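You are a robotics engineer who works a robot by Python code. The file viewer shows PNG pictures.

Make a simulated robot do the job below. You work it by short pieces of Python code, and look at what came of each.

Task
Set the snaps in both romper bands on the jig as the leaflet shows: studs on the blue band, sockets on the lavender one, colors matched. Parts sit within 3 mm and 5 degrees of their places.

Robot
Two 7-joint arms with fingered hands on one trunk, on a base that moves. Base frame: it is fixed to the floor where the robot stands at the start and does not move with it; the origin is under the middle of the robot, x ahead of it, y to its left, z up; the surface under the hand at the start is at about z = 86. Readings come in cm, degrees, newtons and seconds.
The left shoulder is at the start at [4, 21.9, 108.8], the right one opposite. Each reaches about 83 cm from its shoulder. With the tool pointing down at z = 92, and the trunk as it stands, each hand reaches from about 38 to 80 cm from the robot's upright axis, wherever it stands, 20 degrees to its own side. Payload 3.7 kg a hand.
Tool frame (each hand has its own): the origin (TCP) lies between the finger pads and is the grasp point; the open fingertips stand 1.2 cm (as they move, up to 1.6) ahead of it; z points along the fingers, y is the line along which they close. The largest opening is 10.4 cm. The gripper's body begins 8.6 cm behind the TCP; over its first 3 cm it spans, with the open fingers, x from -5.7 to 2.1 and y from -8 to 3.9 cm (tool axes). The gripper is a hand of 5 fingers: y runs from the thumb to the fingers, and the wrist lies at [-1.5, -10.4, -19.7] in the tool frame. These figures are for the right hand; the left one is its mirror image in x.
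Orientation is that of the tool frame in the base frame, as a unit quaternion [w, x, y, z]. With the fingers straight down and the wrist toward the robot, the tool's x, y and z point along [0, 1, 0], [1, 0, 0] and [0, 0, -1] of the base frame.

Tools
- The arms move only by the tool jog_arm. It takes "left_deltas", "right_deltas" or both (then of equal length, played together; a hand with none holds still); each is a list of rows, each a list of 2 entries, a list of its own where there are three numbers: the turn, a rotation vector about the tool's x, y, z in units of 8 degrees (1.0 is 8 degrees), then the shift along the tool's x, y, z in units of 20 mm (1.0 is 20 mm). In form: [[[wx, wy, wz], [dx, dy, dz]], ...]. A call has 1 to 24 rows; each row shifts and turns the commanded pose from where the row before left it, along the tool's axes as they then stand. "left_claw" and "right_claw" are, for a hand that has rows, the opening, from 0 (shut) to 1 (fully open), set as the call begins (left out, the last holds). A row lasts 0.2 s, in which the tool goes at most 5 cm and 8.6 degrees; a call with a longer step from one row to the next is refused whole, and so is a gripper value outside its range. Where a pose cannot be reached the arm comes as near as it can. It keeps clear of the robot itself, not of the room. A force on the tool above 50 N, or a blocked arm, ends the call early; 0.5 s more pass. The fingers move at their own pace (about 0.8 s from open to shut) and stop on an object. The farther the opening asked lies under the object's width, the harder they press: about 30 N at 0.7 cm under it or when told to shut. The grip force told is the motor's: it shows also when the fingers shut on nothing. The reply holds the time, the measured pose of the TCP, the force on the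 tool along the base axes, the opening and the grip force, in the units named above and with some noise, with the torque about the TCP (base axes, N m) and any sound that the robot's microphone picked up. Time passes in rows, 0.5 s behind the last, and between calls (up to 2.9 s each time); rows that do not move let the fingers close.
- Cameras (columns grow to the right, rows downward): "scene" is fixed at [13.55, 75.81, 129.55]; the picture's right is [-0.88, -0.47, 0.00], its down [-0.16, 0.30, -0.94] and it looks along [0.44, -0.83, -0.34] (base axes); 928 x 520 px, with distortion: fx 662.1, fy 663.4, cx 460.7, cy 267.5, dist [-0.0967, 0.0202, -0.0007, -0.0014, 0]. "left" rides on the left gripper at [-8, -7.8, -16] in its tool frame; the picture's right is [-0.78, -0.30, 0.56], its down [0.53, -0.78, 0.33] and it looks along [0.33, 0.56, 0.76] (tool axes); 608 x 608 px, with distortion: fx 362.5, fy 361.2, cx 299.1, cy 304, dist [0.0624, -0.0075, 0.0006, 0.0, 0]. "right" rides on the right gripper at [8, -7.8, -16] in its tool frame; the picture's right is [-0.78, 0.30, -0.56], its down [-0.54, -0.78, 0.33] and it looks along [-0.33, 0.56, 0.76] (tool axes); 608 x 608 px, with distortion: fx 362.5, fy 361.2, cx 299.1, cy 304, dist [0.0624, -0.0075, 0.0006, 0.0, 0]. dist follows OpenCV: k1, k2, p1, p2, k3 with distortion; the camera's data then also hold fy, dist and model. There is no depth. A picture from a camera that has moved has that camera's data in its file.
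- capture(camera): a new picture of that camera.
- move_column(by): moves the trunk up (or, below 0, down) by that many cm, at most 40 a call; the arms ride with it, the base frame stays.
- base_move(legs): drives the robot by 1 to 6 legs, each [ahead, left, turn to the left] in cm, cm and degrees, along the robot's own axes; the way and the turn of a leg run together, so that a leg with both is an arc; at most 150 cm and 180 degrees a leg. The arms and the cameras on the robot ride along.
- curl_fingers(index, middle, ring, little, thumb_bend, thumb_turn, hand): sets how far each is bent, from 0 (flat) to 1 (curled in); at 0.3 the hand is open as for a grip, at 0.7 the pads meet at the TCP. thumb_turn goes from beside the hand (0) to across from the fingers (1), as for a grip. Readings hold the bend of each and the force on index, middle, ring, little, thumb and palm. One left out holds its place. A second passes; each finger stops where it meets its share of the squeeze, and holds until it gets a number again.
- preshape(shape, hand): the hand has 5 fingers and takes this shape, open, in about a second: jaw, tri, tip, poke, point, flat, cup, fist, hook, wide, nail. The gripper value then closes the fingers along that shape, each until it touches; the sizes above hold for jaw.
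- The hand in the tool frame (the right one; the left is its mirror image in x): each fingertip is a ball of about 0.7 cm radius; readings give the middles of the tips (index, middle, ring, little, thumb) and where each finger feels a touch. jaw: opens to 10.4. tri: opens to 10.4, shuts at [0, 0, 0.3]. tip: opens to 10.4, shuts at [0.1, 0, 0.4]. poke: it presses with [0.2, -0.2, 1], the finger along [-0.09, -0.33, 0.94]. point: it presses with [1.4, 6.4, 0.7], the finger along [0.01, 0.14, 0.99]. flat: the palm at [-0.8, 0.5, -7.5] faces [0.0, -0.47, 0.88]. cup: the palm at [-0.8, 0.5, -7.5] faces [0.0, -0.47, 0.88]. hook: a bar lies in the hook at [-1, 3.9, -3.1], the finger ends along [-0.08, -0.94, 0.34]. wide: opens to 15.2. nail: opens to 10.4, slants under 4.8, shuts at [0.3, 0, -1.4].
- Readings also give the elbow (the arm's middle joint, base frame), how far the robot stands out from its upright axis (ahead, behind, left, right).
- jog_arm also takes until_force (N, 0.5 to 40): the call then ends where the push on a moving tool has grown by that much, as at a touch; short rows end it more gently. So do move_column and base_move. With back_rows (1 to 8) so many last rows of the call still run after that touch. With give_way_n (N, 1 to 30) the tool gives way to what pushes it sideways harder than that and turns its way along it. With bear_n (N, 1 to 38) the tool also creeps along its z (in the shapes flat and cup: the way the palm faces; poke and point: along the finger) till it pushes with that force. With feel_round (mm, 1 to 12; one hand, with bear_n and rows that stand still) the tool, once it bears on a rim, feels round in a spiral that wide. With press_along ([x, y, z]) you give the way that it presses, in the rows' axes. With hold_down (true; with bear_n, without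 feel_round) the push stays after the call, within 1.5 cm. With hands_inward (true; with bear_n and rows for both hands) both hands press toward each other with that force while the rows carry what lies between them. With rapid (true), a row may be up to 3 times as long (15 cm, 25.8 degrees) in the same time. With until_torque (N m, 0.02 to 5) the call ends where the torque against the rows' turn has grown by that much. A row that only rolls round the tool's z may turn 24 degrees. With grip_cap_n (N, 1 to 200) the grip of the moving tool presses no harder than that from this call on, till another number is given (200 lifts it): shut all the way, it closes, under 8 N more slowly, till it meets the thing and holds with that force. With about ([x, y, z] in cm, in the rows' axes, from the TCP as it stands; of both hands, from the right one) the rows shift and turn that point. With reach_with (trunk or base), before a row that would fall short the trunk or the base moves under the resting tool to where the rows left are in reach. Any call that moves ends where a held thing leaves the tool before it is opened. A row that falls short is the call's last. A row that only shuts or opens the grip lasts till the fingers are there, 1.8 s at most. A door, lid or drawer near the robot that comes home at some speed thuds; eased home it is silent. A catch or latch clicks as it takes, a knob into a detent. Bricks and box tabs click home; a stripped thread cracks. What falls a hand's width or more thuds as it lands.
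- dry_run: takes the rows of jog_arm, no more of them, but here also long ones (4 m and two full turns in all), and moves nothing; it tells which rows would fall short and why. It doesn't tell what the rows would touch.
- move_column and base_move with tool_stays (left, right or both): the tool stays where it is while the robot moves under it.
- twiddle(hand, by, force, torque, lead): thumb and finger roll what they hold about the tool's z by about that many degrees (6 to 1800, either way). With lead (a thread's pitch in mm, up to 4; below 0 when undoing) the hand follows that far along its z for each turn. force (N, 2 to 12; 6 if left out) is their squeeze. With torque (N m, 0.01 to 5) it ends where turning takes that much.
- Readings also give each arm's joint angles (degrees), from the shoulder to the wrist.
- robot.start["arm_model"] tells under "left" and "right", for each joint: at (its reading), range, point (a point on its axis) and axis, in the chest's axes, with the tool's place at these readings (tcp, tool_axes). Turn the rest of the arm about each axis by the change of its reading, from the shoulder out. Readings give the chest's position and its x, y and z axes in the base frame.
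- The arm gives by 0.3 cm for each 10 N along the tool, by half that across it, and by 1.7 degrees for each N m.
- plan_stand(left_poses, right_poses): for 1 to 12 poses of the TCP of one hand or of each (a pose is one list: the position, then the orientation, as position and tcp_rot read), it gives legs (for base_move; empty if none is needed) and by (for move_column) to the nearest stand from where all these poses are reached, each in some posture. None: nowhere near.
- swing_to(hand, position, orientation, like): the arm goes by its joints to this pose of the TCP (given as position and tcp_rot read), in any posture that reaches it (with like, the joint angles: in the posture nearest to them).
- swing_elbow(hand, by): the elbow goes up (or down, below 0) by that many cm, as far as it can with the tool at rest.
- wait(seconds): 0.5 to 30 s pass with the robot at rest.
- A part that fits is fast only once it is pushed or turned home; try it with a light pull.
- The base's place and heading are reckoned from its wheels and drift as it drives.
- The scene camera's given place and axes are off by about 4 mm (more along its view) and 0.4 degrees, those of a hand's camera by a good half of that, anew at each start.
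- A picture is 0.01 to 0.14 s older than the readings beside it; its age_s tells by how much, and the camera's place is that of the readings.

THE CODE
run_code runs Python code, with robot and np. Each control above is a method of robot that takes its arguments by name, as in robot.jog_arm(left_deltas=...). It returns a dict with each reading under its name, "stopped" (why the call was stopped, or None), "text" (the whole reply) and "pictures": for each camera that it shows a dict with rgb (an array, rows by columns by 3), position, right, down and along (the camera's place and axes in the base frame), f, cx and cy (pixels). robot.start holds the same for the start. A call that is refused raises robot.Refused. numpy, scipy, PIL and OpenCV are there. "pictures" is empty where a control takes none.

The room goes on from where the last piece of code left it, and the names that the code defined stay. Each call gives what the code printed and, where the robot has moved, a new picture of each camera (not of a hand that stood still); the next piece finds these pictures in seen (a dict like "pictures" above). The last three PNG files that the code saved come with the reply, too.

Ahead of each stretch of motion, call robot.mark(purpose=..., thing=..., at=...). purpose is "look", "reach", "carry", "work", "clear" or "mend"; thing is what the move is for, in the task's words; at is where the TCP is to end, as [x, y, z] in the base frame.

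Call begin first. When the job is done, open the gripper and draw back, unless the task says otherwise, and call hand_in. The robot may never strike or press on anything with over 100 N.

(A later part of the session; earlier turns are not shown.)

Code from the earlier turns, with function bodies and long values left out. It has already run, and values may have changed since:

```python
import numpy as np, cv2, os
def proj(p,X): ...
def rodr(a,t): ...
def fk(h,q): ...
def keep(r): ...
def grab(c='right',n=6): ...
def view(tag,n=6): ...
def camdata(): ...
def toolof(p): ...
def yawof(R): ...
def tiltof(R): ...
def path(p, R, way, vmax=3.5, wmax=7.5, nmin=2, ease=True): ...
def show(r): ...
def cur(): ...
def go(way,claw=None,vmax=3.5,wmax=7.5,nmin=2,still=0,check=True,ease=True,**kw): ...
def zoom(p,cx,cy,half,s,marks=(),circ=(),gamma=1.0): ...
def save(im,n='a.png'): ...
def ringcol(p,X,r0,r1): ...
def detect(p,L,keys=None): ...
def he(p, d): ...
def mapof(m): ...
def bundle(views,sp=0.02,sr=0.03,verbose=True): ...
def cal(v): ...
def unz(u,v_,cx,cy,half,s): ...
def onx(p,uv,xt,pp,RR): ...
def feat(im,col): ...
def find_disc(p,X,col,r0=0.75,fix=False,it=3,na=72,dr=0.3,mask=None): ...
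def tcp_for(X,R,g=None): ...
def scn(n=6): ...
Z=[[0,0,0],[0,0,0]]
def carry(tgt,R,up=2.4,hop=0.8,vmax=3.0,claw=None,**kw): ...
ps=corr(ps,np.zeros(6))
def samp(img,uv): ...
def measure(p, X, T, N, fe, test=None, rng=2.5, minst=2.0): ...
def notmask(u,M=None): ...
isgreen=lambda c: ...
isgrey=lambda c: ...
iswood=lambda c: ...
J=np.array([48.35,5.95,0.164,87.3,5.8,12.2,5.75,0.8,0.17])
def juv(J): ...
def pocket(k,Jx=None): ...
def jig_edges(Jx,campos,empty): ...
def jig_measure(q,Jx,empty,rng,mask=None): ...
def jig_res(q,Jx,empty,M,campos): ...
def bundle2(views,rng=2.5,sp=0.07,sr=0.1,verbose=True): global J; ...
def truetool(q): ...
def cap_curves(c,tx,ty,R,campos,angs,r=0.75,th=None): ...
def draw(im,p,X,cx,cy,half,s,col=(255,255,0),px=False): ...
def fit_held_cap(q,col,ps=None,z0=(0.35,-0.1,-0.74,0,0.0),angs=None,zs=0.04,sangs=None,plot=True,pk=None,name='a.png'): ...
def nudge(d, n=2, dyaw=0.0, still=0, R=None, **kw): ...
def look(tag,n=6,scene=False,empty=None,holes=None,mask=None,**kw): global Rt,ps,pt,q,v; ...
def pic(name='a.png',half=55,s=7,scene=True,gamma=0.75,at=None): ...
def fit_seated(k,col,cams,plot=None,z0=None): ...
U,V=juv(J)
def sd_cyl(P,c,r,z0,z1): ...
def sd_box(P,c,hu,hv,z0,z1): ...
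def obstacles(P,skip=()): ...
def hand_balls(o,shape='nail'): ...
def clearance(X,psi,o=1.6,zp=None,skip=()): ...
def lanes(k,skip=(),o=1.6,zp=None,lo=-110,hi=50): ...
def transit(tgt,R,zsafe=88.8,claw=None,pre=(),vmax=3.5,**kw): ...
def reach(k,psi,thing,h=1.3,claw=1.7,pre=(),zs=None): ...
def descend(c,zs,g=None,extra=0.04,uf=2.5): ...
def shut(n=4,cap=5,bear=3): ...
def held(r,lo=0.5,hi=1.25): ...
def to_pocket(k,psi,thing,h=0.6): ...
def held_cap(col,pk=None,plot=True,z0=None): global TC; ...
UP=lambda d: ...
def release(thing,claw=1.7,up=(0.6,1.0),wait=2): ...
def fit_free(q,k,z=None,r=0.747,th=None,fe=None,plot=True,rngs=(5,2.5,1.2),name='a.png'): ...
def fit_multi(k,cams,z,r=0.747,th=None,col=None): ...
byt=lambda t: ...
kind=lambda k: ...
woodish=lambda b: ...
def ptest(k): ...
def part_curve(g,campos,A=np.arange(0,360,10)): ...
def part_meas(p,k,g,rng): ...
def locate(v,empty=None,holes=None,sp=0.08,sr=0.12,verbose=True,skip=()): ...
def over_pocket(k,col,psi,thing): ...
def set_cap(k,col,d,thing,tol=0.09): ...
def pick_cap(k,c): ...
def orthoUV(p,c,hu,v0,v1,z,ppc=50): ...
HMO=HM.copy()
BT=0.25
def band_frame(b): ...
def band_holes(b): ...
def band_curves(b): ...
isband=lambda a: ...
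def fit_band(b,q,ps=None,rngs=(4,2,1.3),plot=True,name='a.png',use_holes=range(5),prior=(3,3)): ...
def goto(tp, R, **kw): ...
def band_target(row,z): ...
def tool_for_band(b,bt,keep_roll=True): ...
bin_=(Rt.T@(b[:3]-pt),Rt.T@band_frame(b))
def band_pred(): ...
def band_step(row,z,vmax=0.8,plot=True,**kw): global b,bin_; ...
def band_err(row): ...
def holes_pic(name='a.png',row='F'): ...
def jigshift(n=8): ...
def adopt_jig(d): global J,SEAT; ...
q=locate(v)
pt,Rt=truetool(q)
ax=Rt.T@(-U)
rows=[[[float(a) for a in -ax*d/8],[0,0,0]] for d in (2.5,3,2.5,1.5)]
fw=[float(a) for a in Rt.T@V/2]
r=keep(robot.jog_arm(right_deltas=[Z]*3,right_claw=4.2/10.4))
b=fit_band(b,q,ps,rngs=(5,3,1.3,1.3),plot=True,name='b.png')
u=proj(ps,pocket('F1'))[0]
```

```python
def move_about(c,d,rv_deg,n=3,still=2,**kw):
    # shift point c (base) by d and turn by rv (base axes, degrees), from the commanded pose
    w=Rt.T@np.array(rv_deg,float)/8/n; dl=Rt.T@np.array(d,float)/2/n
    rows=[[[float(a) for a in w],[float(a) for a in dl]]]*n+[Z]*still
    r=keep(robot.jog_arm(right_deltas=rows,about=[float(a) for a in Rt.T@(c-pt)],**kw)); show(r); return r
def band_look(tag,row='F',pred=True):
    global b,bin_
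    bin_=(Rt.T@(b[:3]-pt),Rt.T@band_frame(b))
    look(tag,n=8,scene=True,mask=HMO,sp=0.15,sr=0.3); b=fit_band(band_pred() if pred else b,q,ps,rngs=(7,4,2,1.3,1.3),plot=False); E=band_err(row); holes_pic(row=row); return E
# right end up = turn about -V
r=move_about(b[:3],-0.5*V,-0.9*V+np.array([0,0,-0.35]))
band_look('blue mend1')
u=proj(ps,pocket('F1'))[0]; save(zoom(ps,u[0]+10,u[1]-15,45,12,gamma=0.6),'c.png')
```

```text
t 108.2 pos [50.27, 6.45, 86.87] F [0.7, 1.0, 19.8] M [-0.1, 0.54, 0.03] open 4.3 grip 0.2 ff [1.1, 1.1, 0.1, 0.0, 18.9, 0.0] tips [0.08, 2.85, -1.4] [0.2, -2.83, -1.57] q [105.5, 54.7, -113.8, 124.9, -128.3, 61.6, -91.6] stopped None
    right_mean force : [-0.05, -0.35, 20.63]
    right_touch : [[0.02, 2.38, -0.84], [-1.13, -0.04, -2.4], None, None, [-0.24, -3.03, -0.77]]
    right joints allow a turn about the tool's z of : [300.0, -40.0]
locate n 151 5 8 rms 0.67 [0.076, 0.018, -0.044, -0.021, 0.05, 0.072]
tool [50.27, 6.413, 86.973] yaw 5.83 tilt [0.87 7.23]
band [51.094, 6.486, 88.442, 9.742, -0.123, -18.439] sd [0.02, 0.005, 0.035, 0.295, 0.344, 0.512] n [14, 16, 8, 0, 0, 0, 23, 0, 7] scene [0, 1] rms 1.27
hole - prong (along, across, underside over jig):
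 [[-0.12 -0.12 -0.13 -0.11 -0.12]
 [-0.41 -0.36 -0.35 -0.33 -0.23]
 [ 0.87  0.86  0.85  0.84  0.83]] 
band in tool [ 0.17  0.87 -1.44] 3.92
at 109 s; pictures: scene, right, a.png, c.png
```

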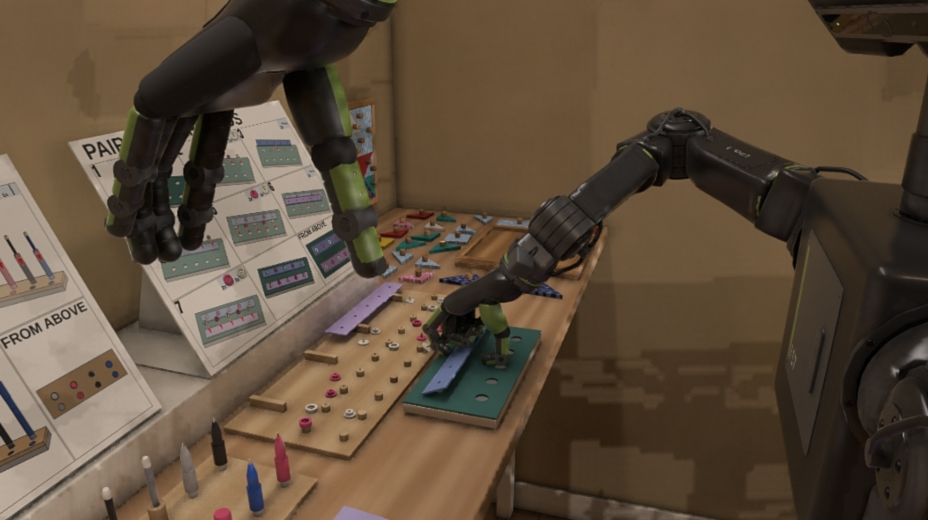

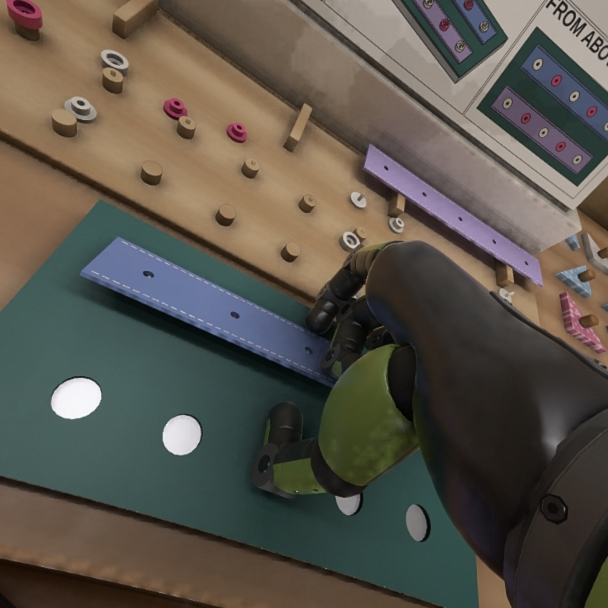

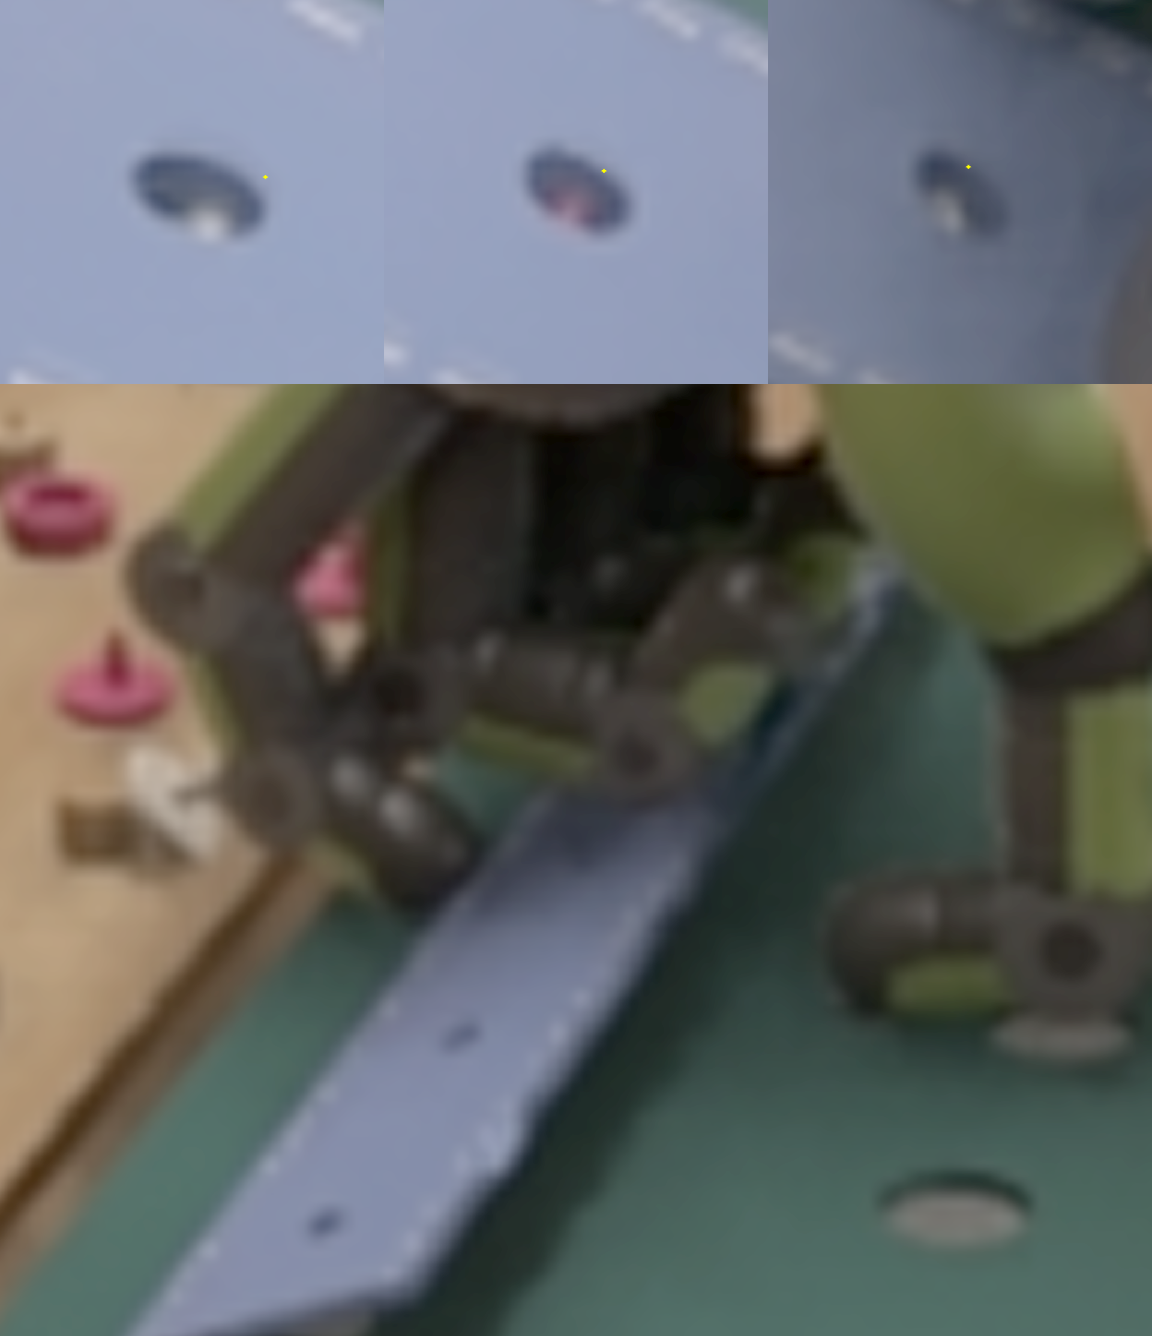

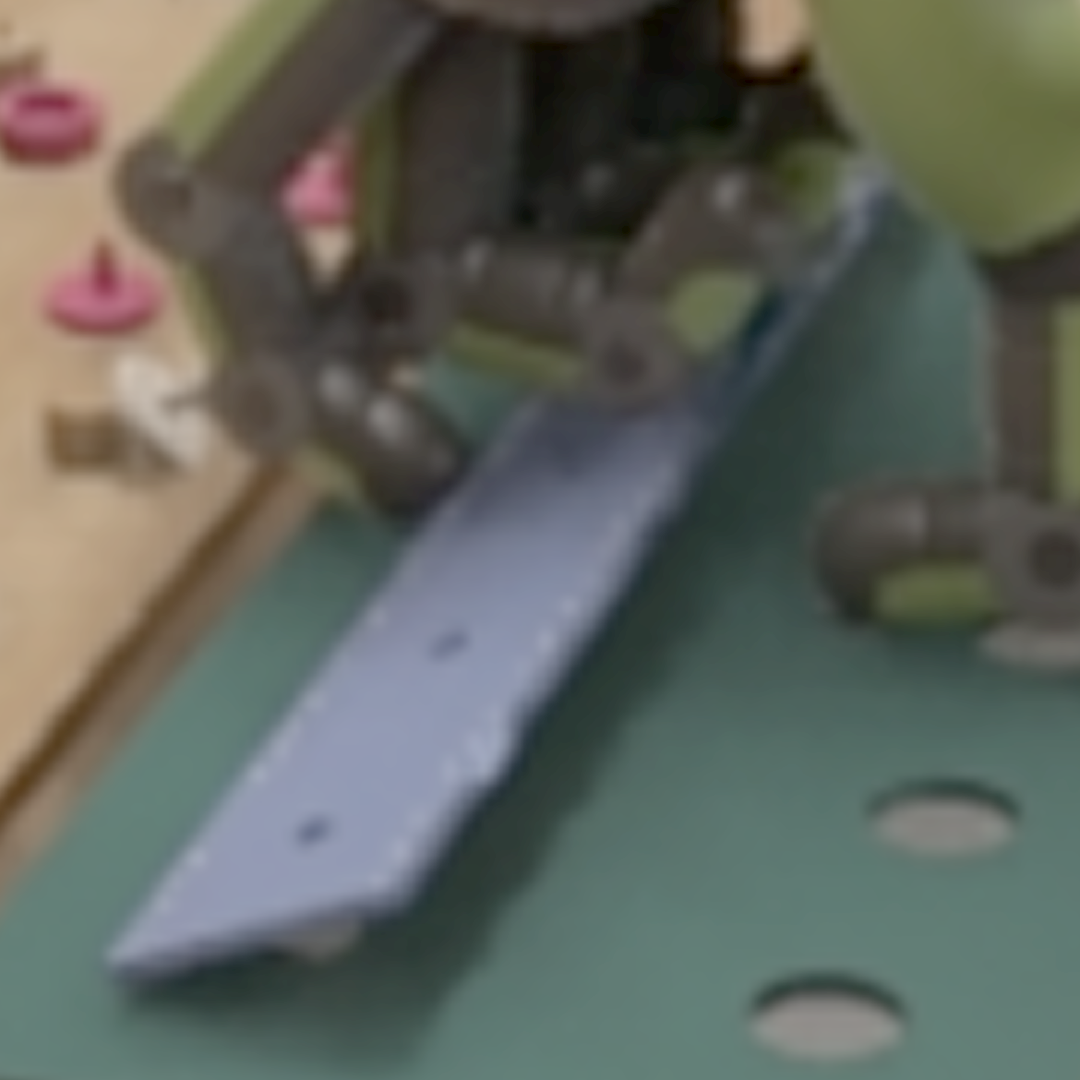

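```python
for it in range(3):
    b0=b.copy(); b0[5]=-27 if it==0 else b[5]
    b=fit_band(b0,q,ps,rngs=(4,2,1.3),plot=(it==2),name='b.png',prior=(3,15))
band_err('F'); holes_pic()
M_=band_frame(b); print('far bottom edge over jig',(b[:3]+1.7*M_[:,1]-BT*M_[:,2])[2]-J[3]); print('underside hole centres - prongs',[(round(float((h-BT*M_[:,2]-pocket('F%d'%i))@V),2),round(float((h-BT*M_[:,2])[2]-J[3]),2)) for i,h in enumerate(band_holes(b))])
u=proj(ps,pocket('F0'))[0]; save(zoom(ps,u[0],u[1]-5,25,20,gamma=0.55),'c.png')
```

```text
band [51.123, 6.488, 88.405, 10.22, -0.622, -25.185] sd [0.014, 0.004, 0.023, 0.208, 0.216, 0.153] n [15, 16, 10, 0, 0, 25, 22, 0, 8] scene [0, 1] rms 0.58
band [51.123, 6.488, 88.405, 10.223, -0.625, -25.185] sd [0.014, 0.004, 0.023, 0.208, 0.216, 0.153] n [15, 16, 10, 0, 0, 25, 22, 0, 8] scene [0, 1] rms 0.58
band [51.123, 6.488, 88.405, 10.223, -0.625, -25.185] sd [0.014, 0.004, 0.023, 0.208, 0.216, 0.153] n [15, 16, 10, 0, 0, 25, 22, 0, 8] scene [0, 1] rms 0.58
hole - prong (along, across, underside over jig):
 [[-0.12 -0.12 -0.13 -0.11 -0.12]
 [-0.42 -0.35 -0.32 -0.28 -0.16]
 [ 0.9   0.85  0.81  0.77  0.73]] 
band in tool [ 0.16  0.9  -1.4 ] 4.4
far bottom edge over jig 0.11368153456740515
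underside hole centres - prongs [(-0.47, 0.92), (-0.43, 0.88), (-0.39, 0.84), (-0.34, 0.8), (-0.3, 0.75)]
at 109 s; pictures: b.png, a.png, c.png
```

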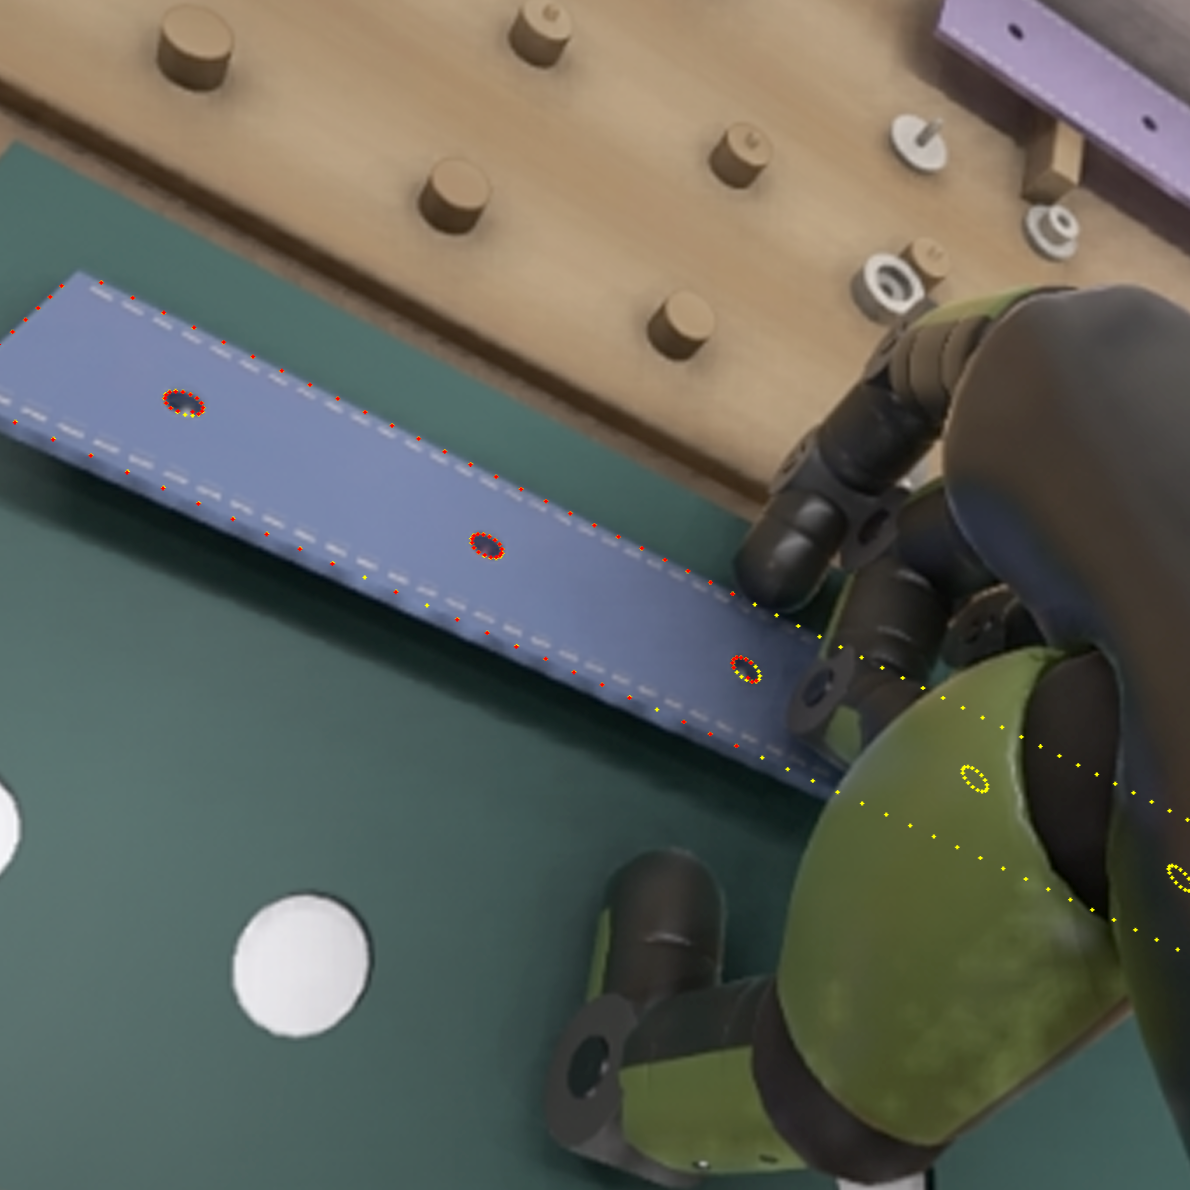

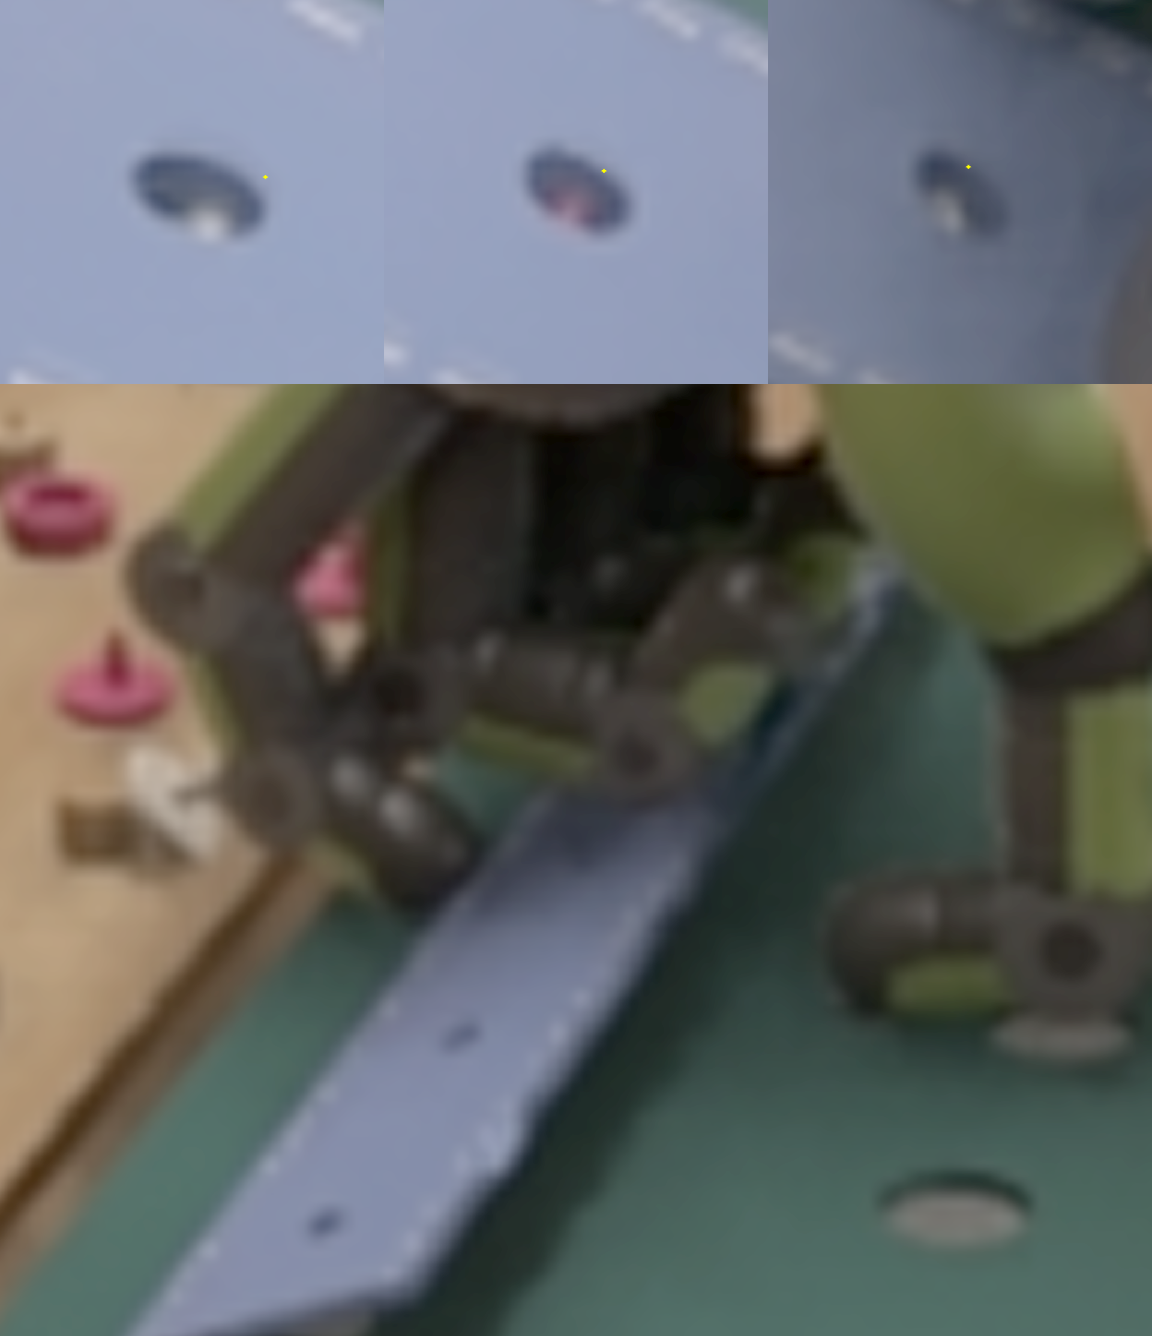

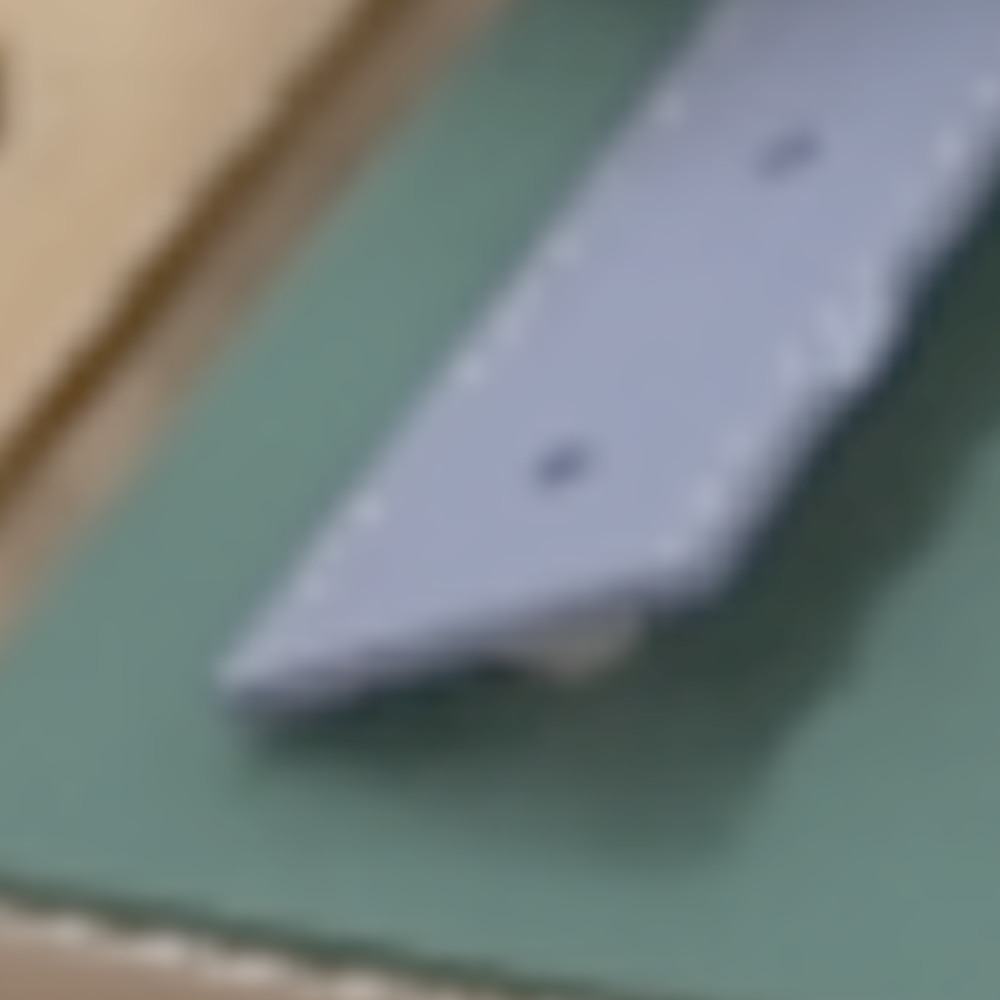

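```python
import inspect
look('m0',n=8,scene=True,mask=HMO,sp=0.15,sr=0.3)
u=proj(q,b[:3])[0]; save(zoom(q,u[0],u[1],200,3,gamma=0.75),'a.png')
u=proj(ps,b[:3])[0]; save(zoom(ps,u[0],u[1],70,9,gamma=0.75),'b.png')
holes_pic('c.png')
```

```text
locate n 151 5 8 rms 0.67 [0.031, 0.01, -0.069, -0.012, 0.005, 0.092]
tool [50.275, 6.413, 86.978] yaw 5.82 tilt [0.87 7.23]
at 109 s; pictures: a.png, b.png, c.png
```

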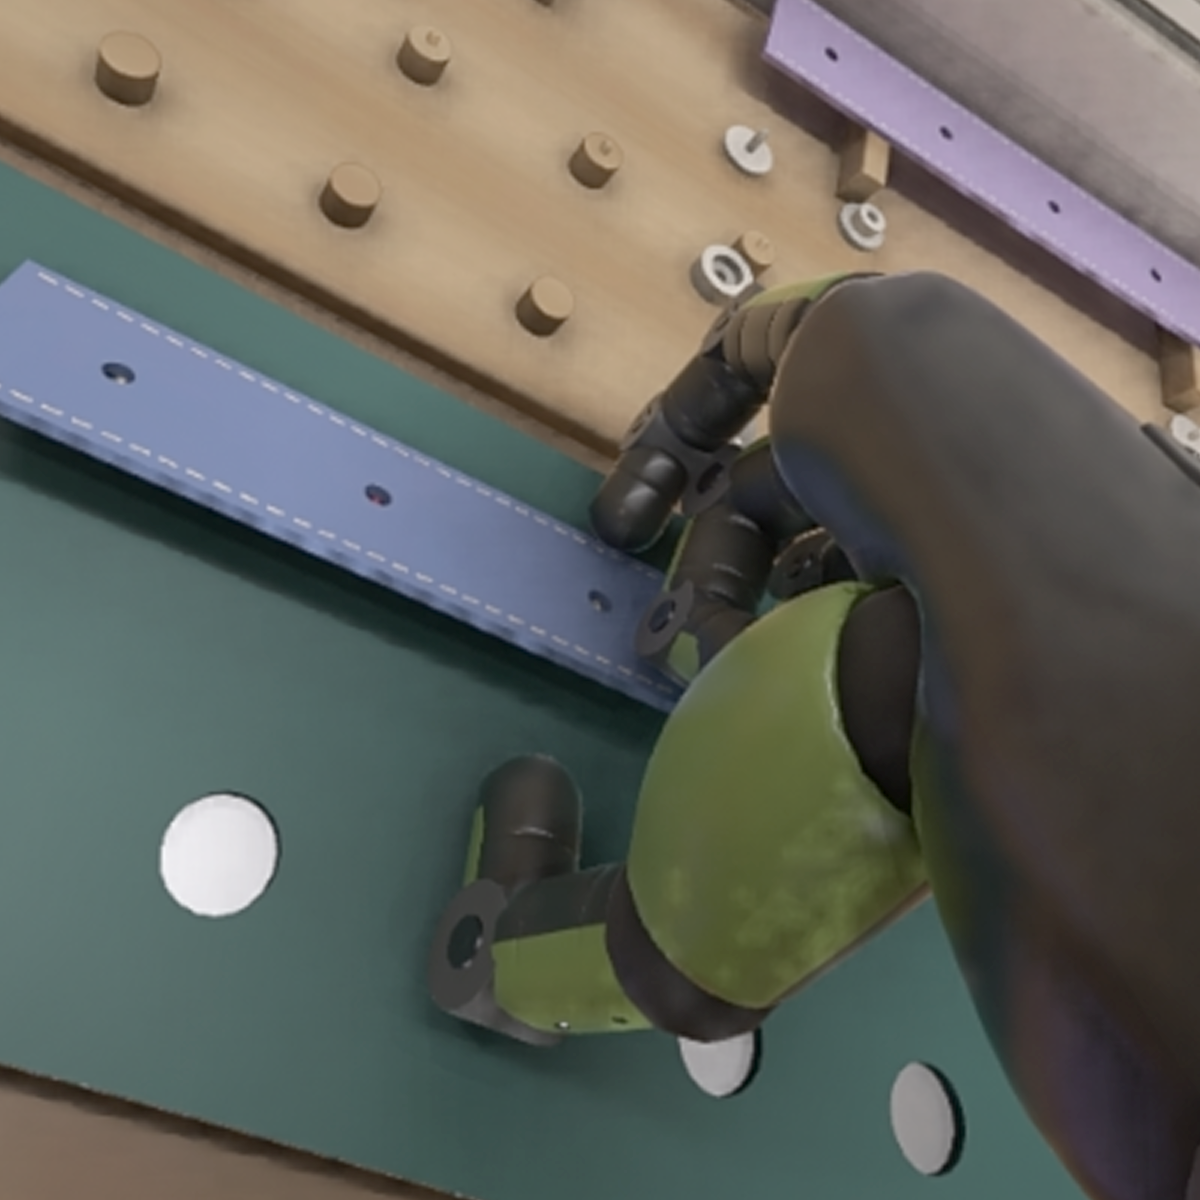

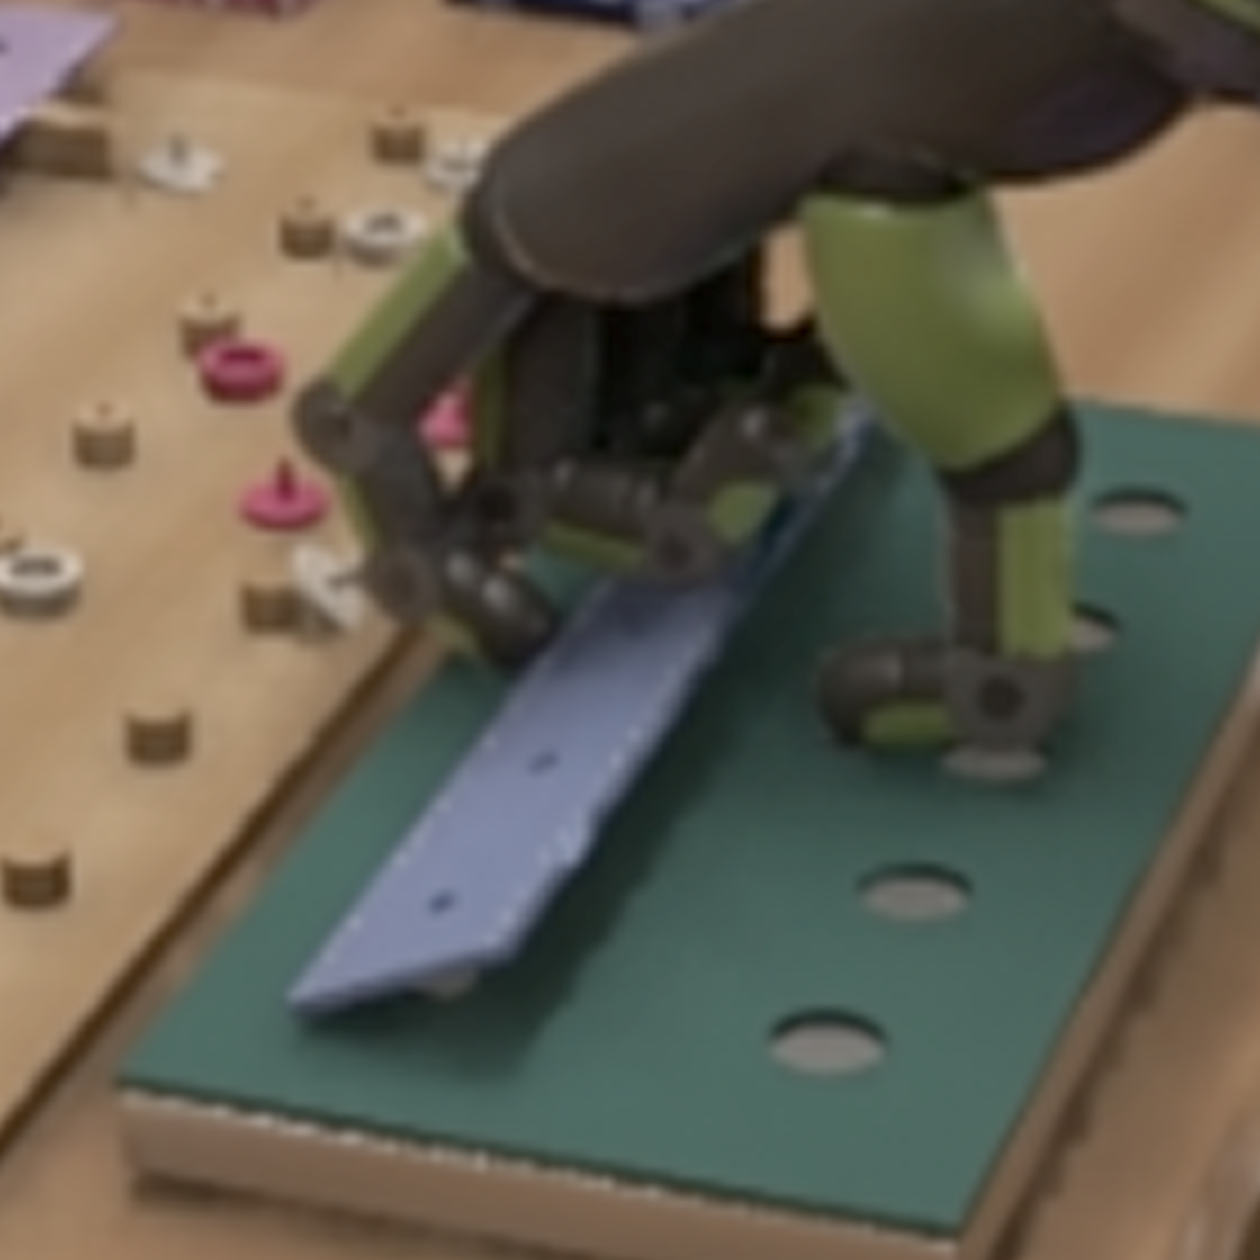

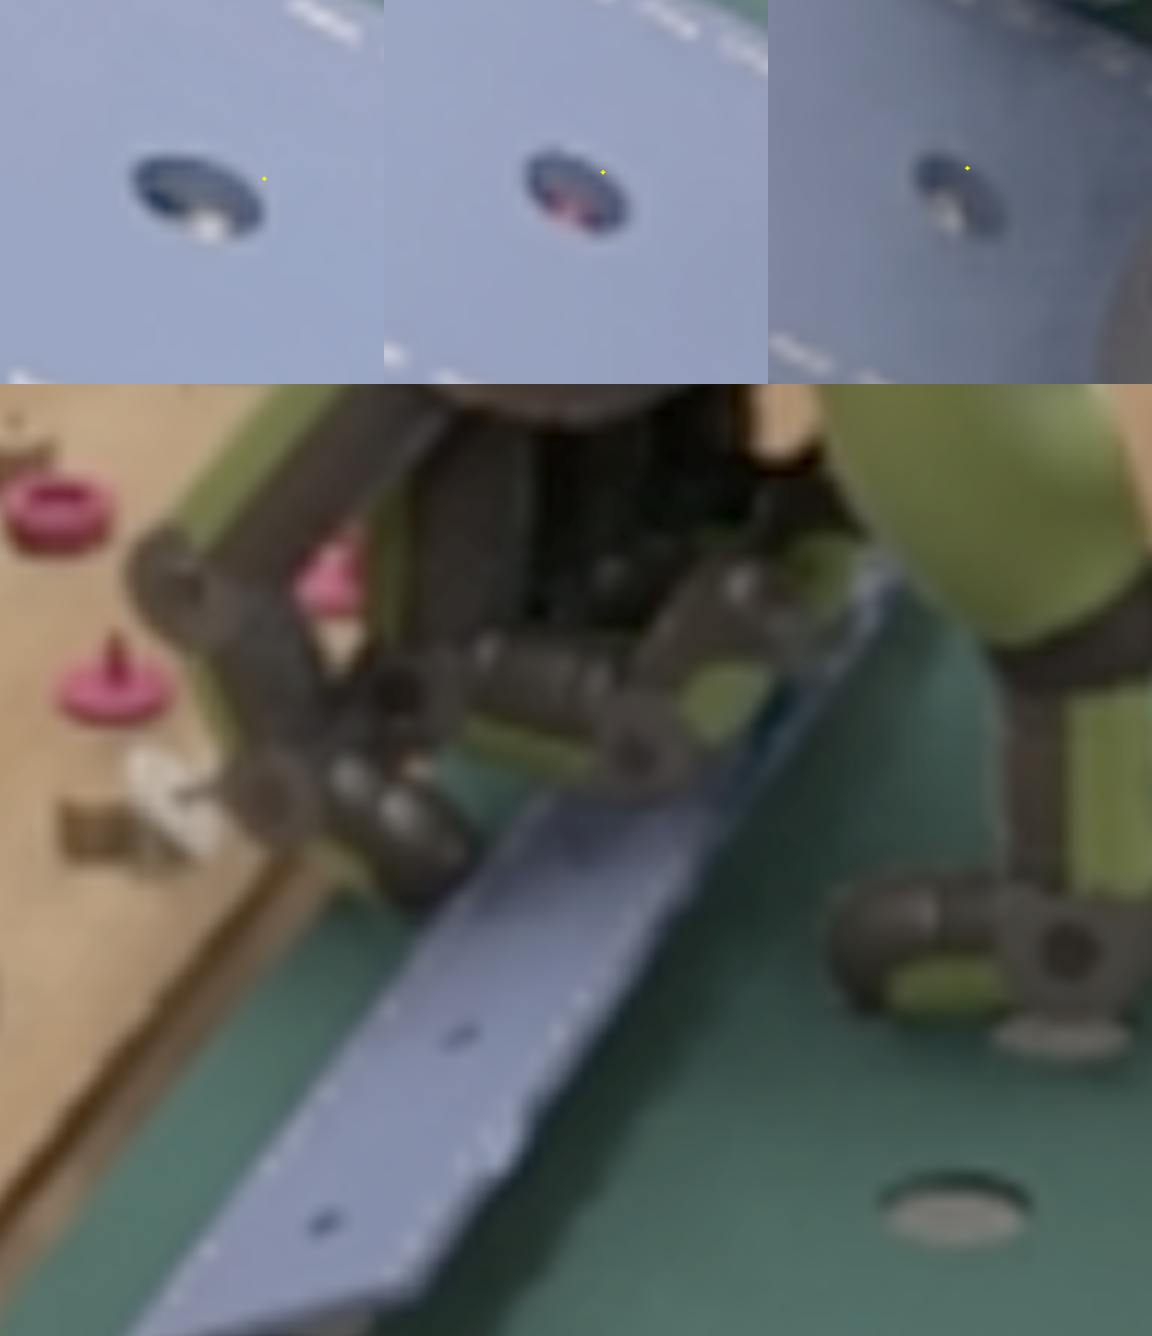

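```python
U,V=juv(J)
c=pt+Rt@[0.05,2.4,-0.5]
robot.mark(purpose='mend',thing='blue band',at=[float(a) for a in pt+0.5*V+[0,0,0.15]])
def rowv(d,rv=(0,0,0),R=None):
    R=Rt if R is None else R
    return [[float(a) for a in R.T@np.array(rv,float)/8],[float(a) for a in R.T@np.array(d,float)/2]]
ez=np.array([0,0,1.])
rows=[rowv(0.25*ez+0.05*V,-1.2*U),rowv(0.25*ez+0.1*V,-1.2*U),rowv(0.13*ez+0.15*V,-0.6*U),rowv(0.12*V),rowv(0.1*V),Z,Z]
r=keep(robot.jog_arm(right_deltas=rows,about=[float(a) for a in Rt.T@(c-pt)])); show(r)
look('m1',n=8,scene=True,mask=HMO,sp=0.15,sr=0.3)
u=proj(q,b[:3])[0]; save(zoom(q,u[0],u[1],200,3,gamma=0.75),'a.png')
u=proj(ps,b[:3])[0]; save(zoom(ps,u[0],u[1],70,9,gamma=0.75),'b.png')
```

```text
t 110.4 pos [50.48, 6.33, 86.94] F [-1.4, 1.1, 6.5] M [-0.01, -0.03, 0.02] open 4.32 grip 0.1 ff [3.0, 0.0, 0.1, 0.0, 2.6, 0.0] tips [0.23, 2.77, -1.3] [0.11, -2.99, -1.46] q [106.1, 53.4, -113.5, 122.4, -123.4, 61.6, -94.7] stopped None
    right_mean force : [-0.7, 0.26, 6.15]
    right_touch : [[0.5, 2.4, -0.74], None, None, None, [-0.32, -2.41, -0.73]]
    right joints allow a turn about the tool's z of : [300.0, -40.0]
locate n 163 5 8 rms 1.02 [0.024, -0.009, -0.002, 0.006, 0.069, -0.023]
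tool [50.632, 6.396, 86.917] yaw 5.84 tilt [-1.69  6.45]
at 110 s; pictures: scene, right, a.png, b.png
```

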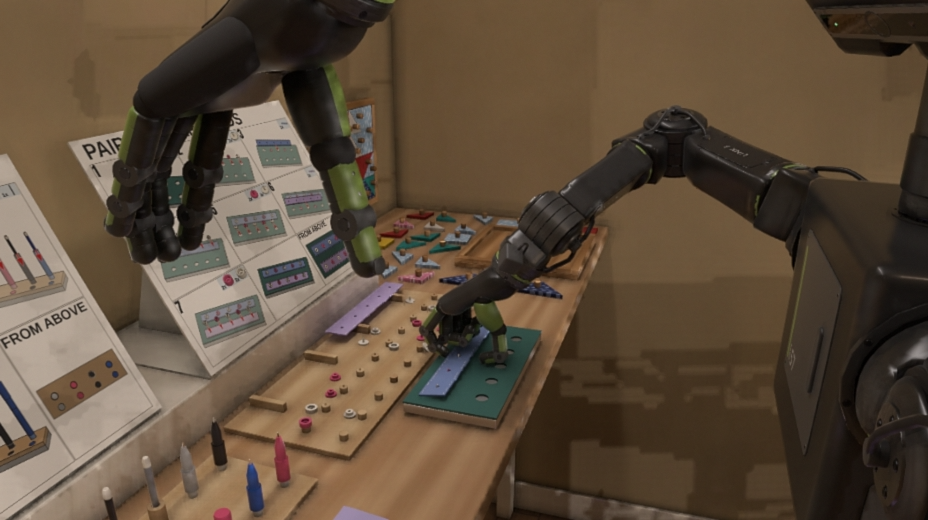

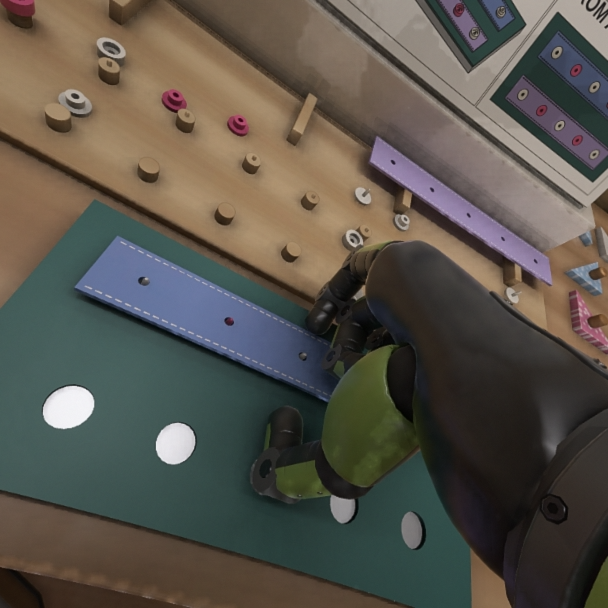

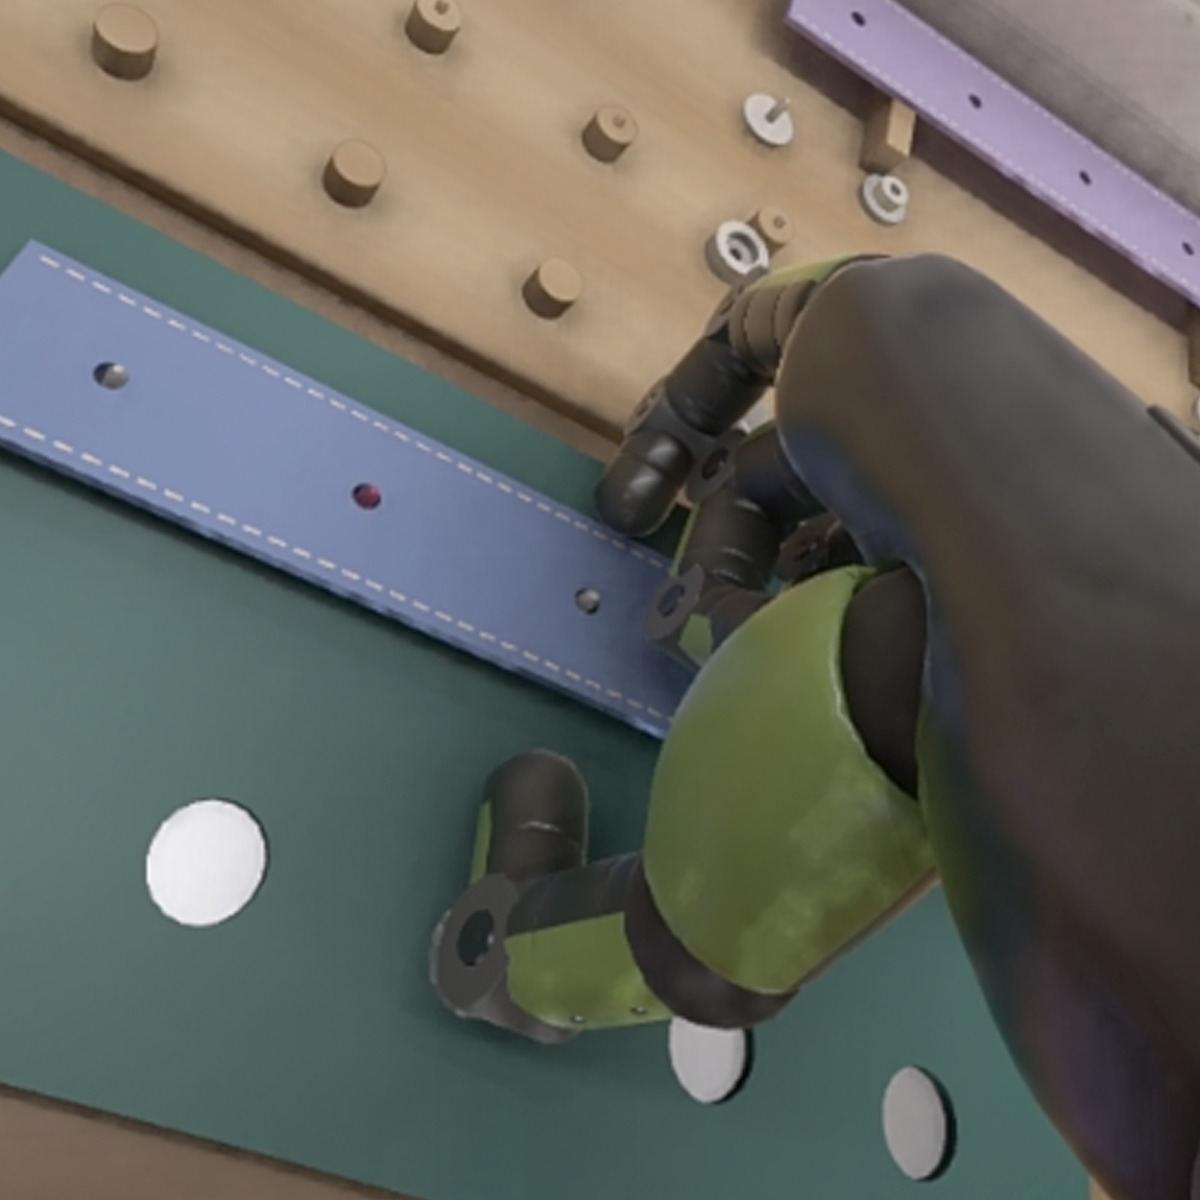

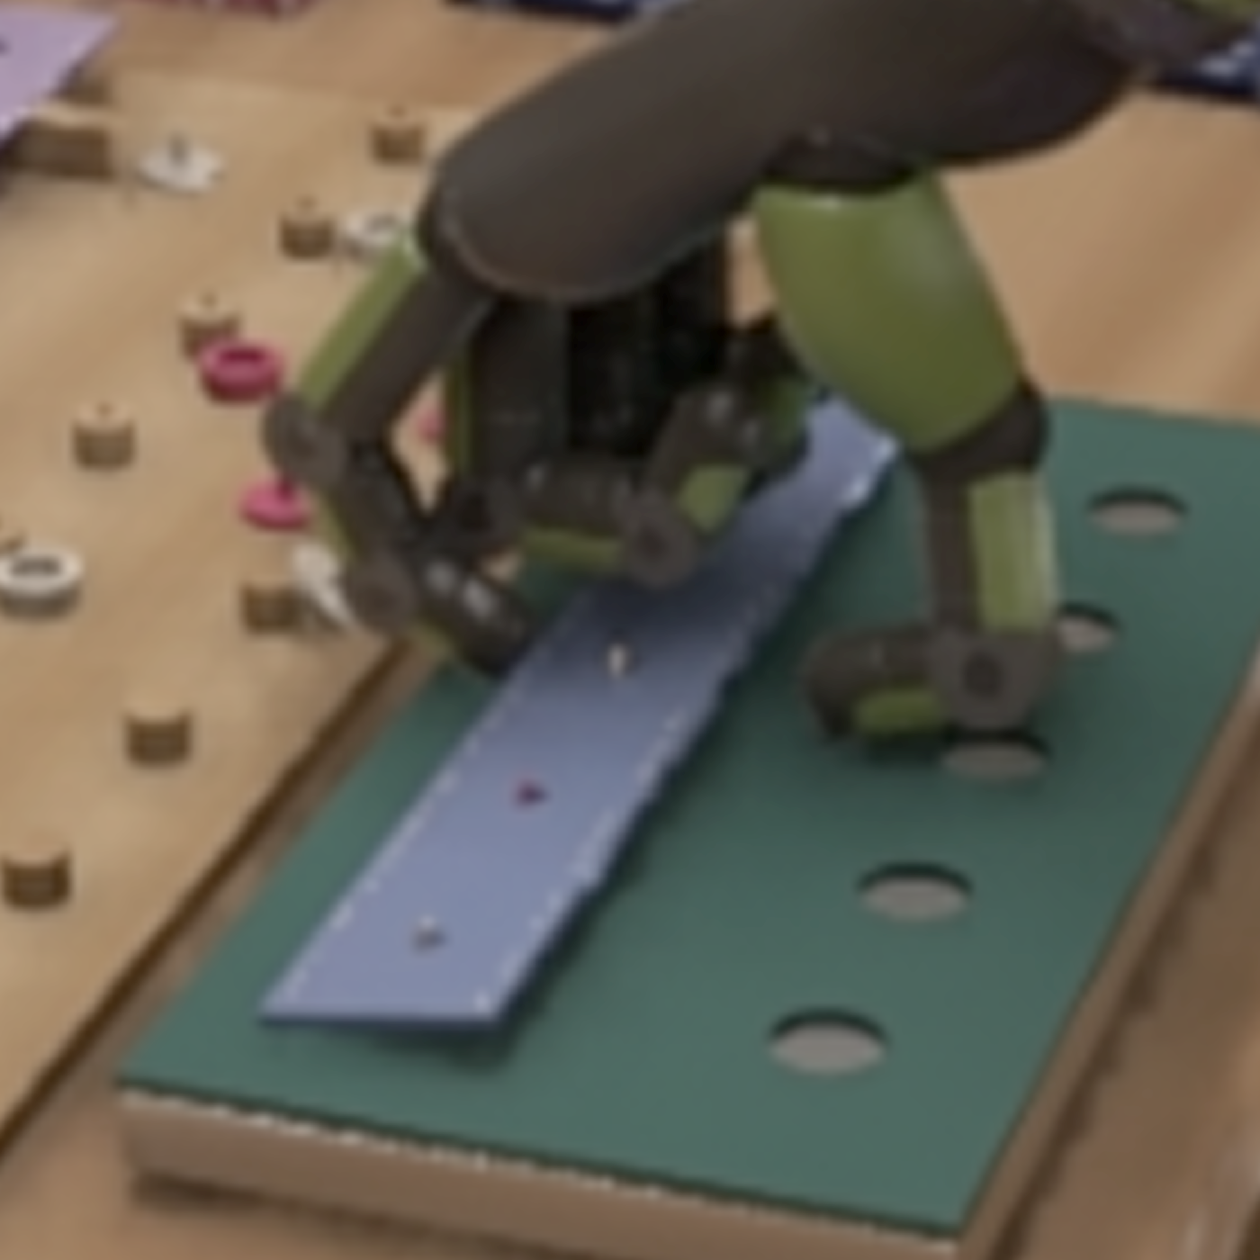

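```python
b=fit_band([51.3,6.47,87.95,10,0,-8],q,ps,rngs=(10,7,4,2,1.3,1.3),plot=True,prior=(8,8)); E=band_err('F'); holes_pic('b.png')
```

```text
band [51.289, 6.51, 87.846, 9.512, -0.179, -9.974] sd [0.011, 0.003, 0.021, 0.13, 0.186, 0.204] n [14, 15, 13, 0, 0, 25, 23, 0, 8] scene [0, 1] rms 0.40
hole - prong (along, across, underside over jig):
 [[-0.11 -0.12 -0.12 -0.1  -0.11]
 [-0.18 -0.14 -0.15 -0.15 -0.06]
 [ 0.28  0.27  0.25  0.24  0.23]] 
band in tool [ 0.15  0.65 -0.93] 3.67
at 110 s; pictures: a.png, b.png
```

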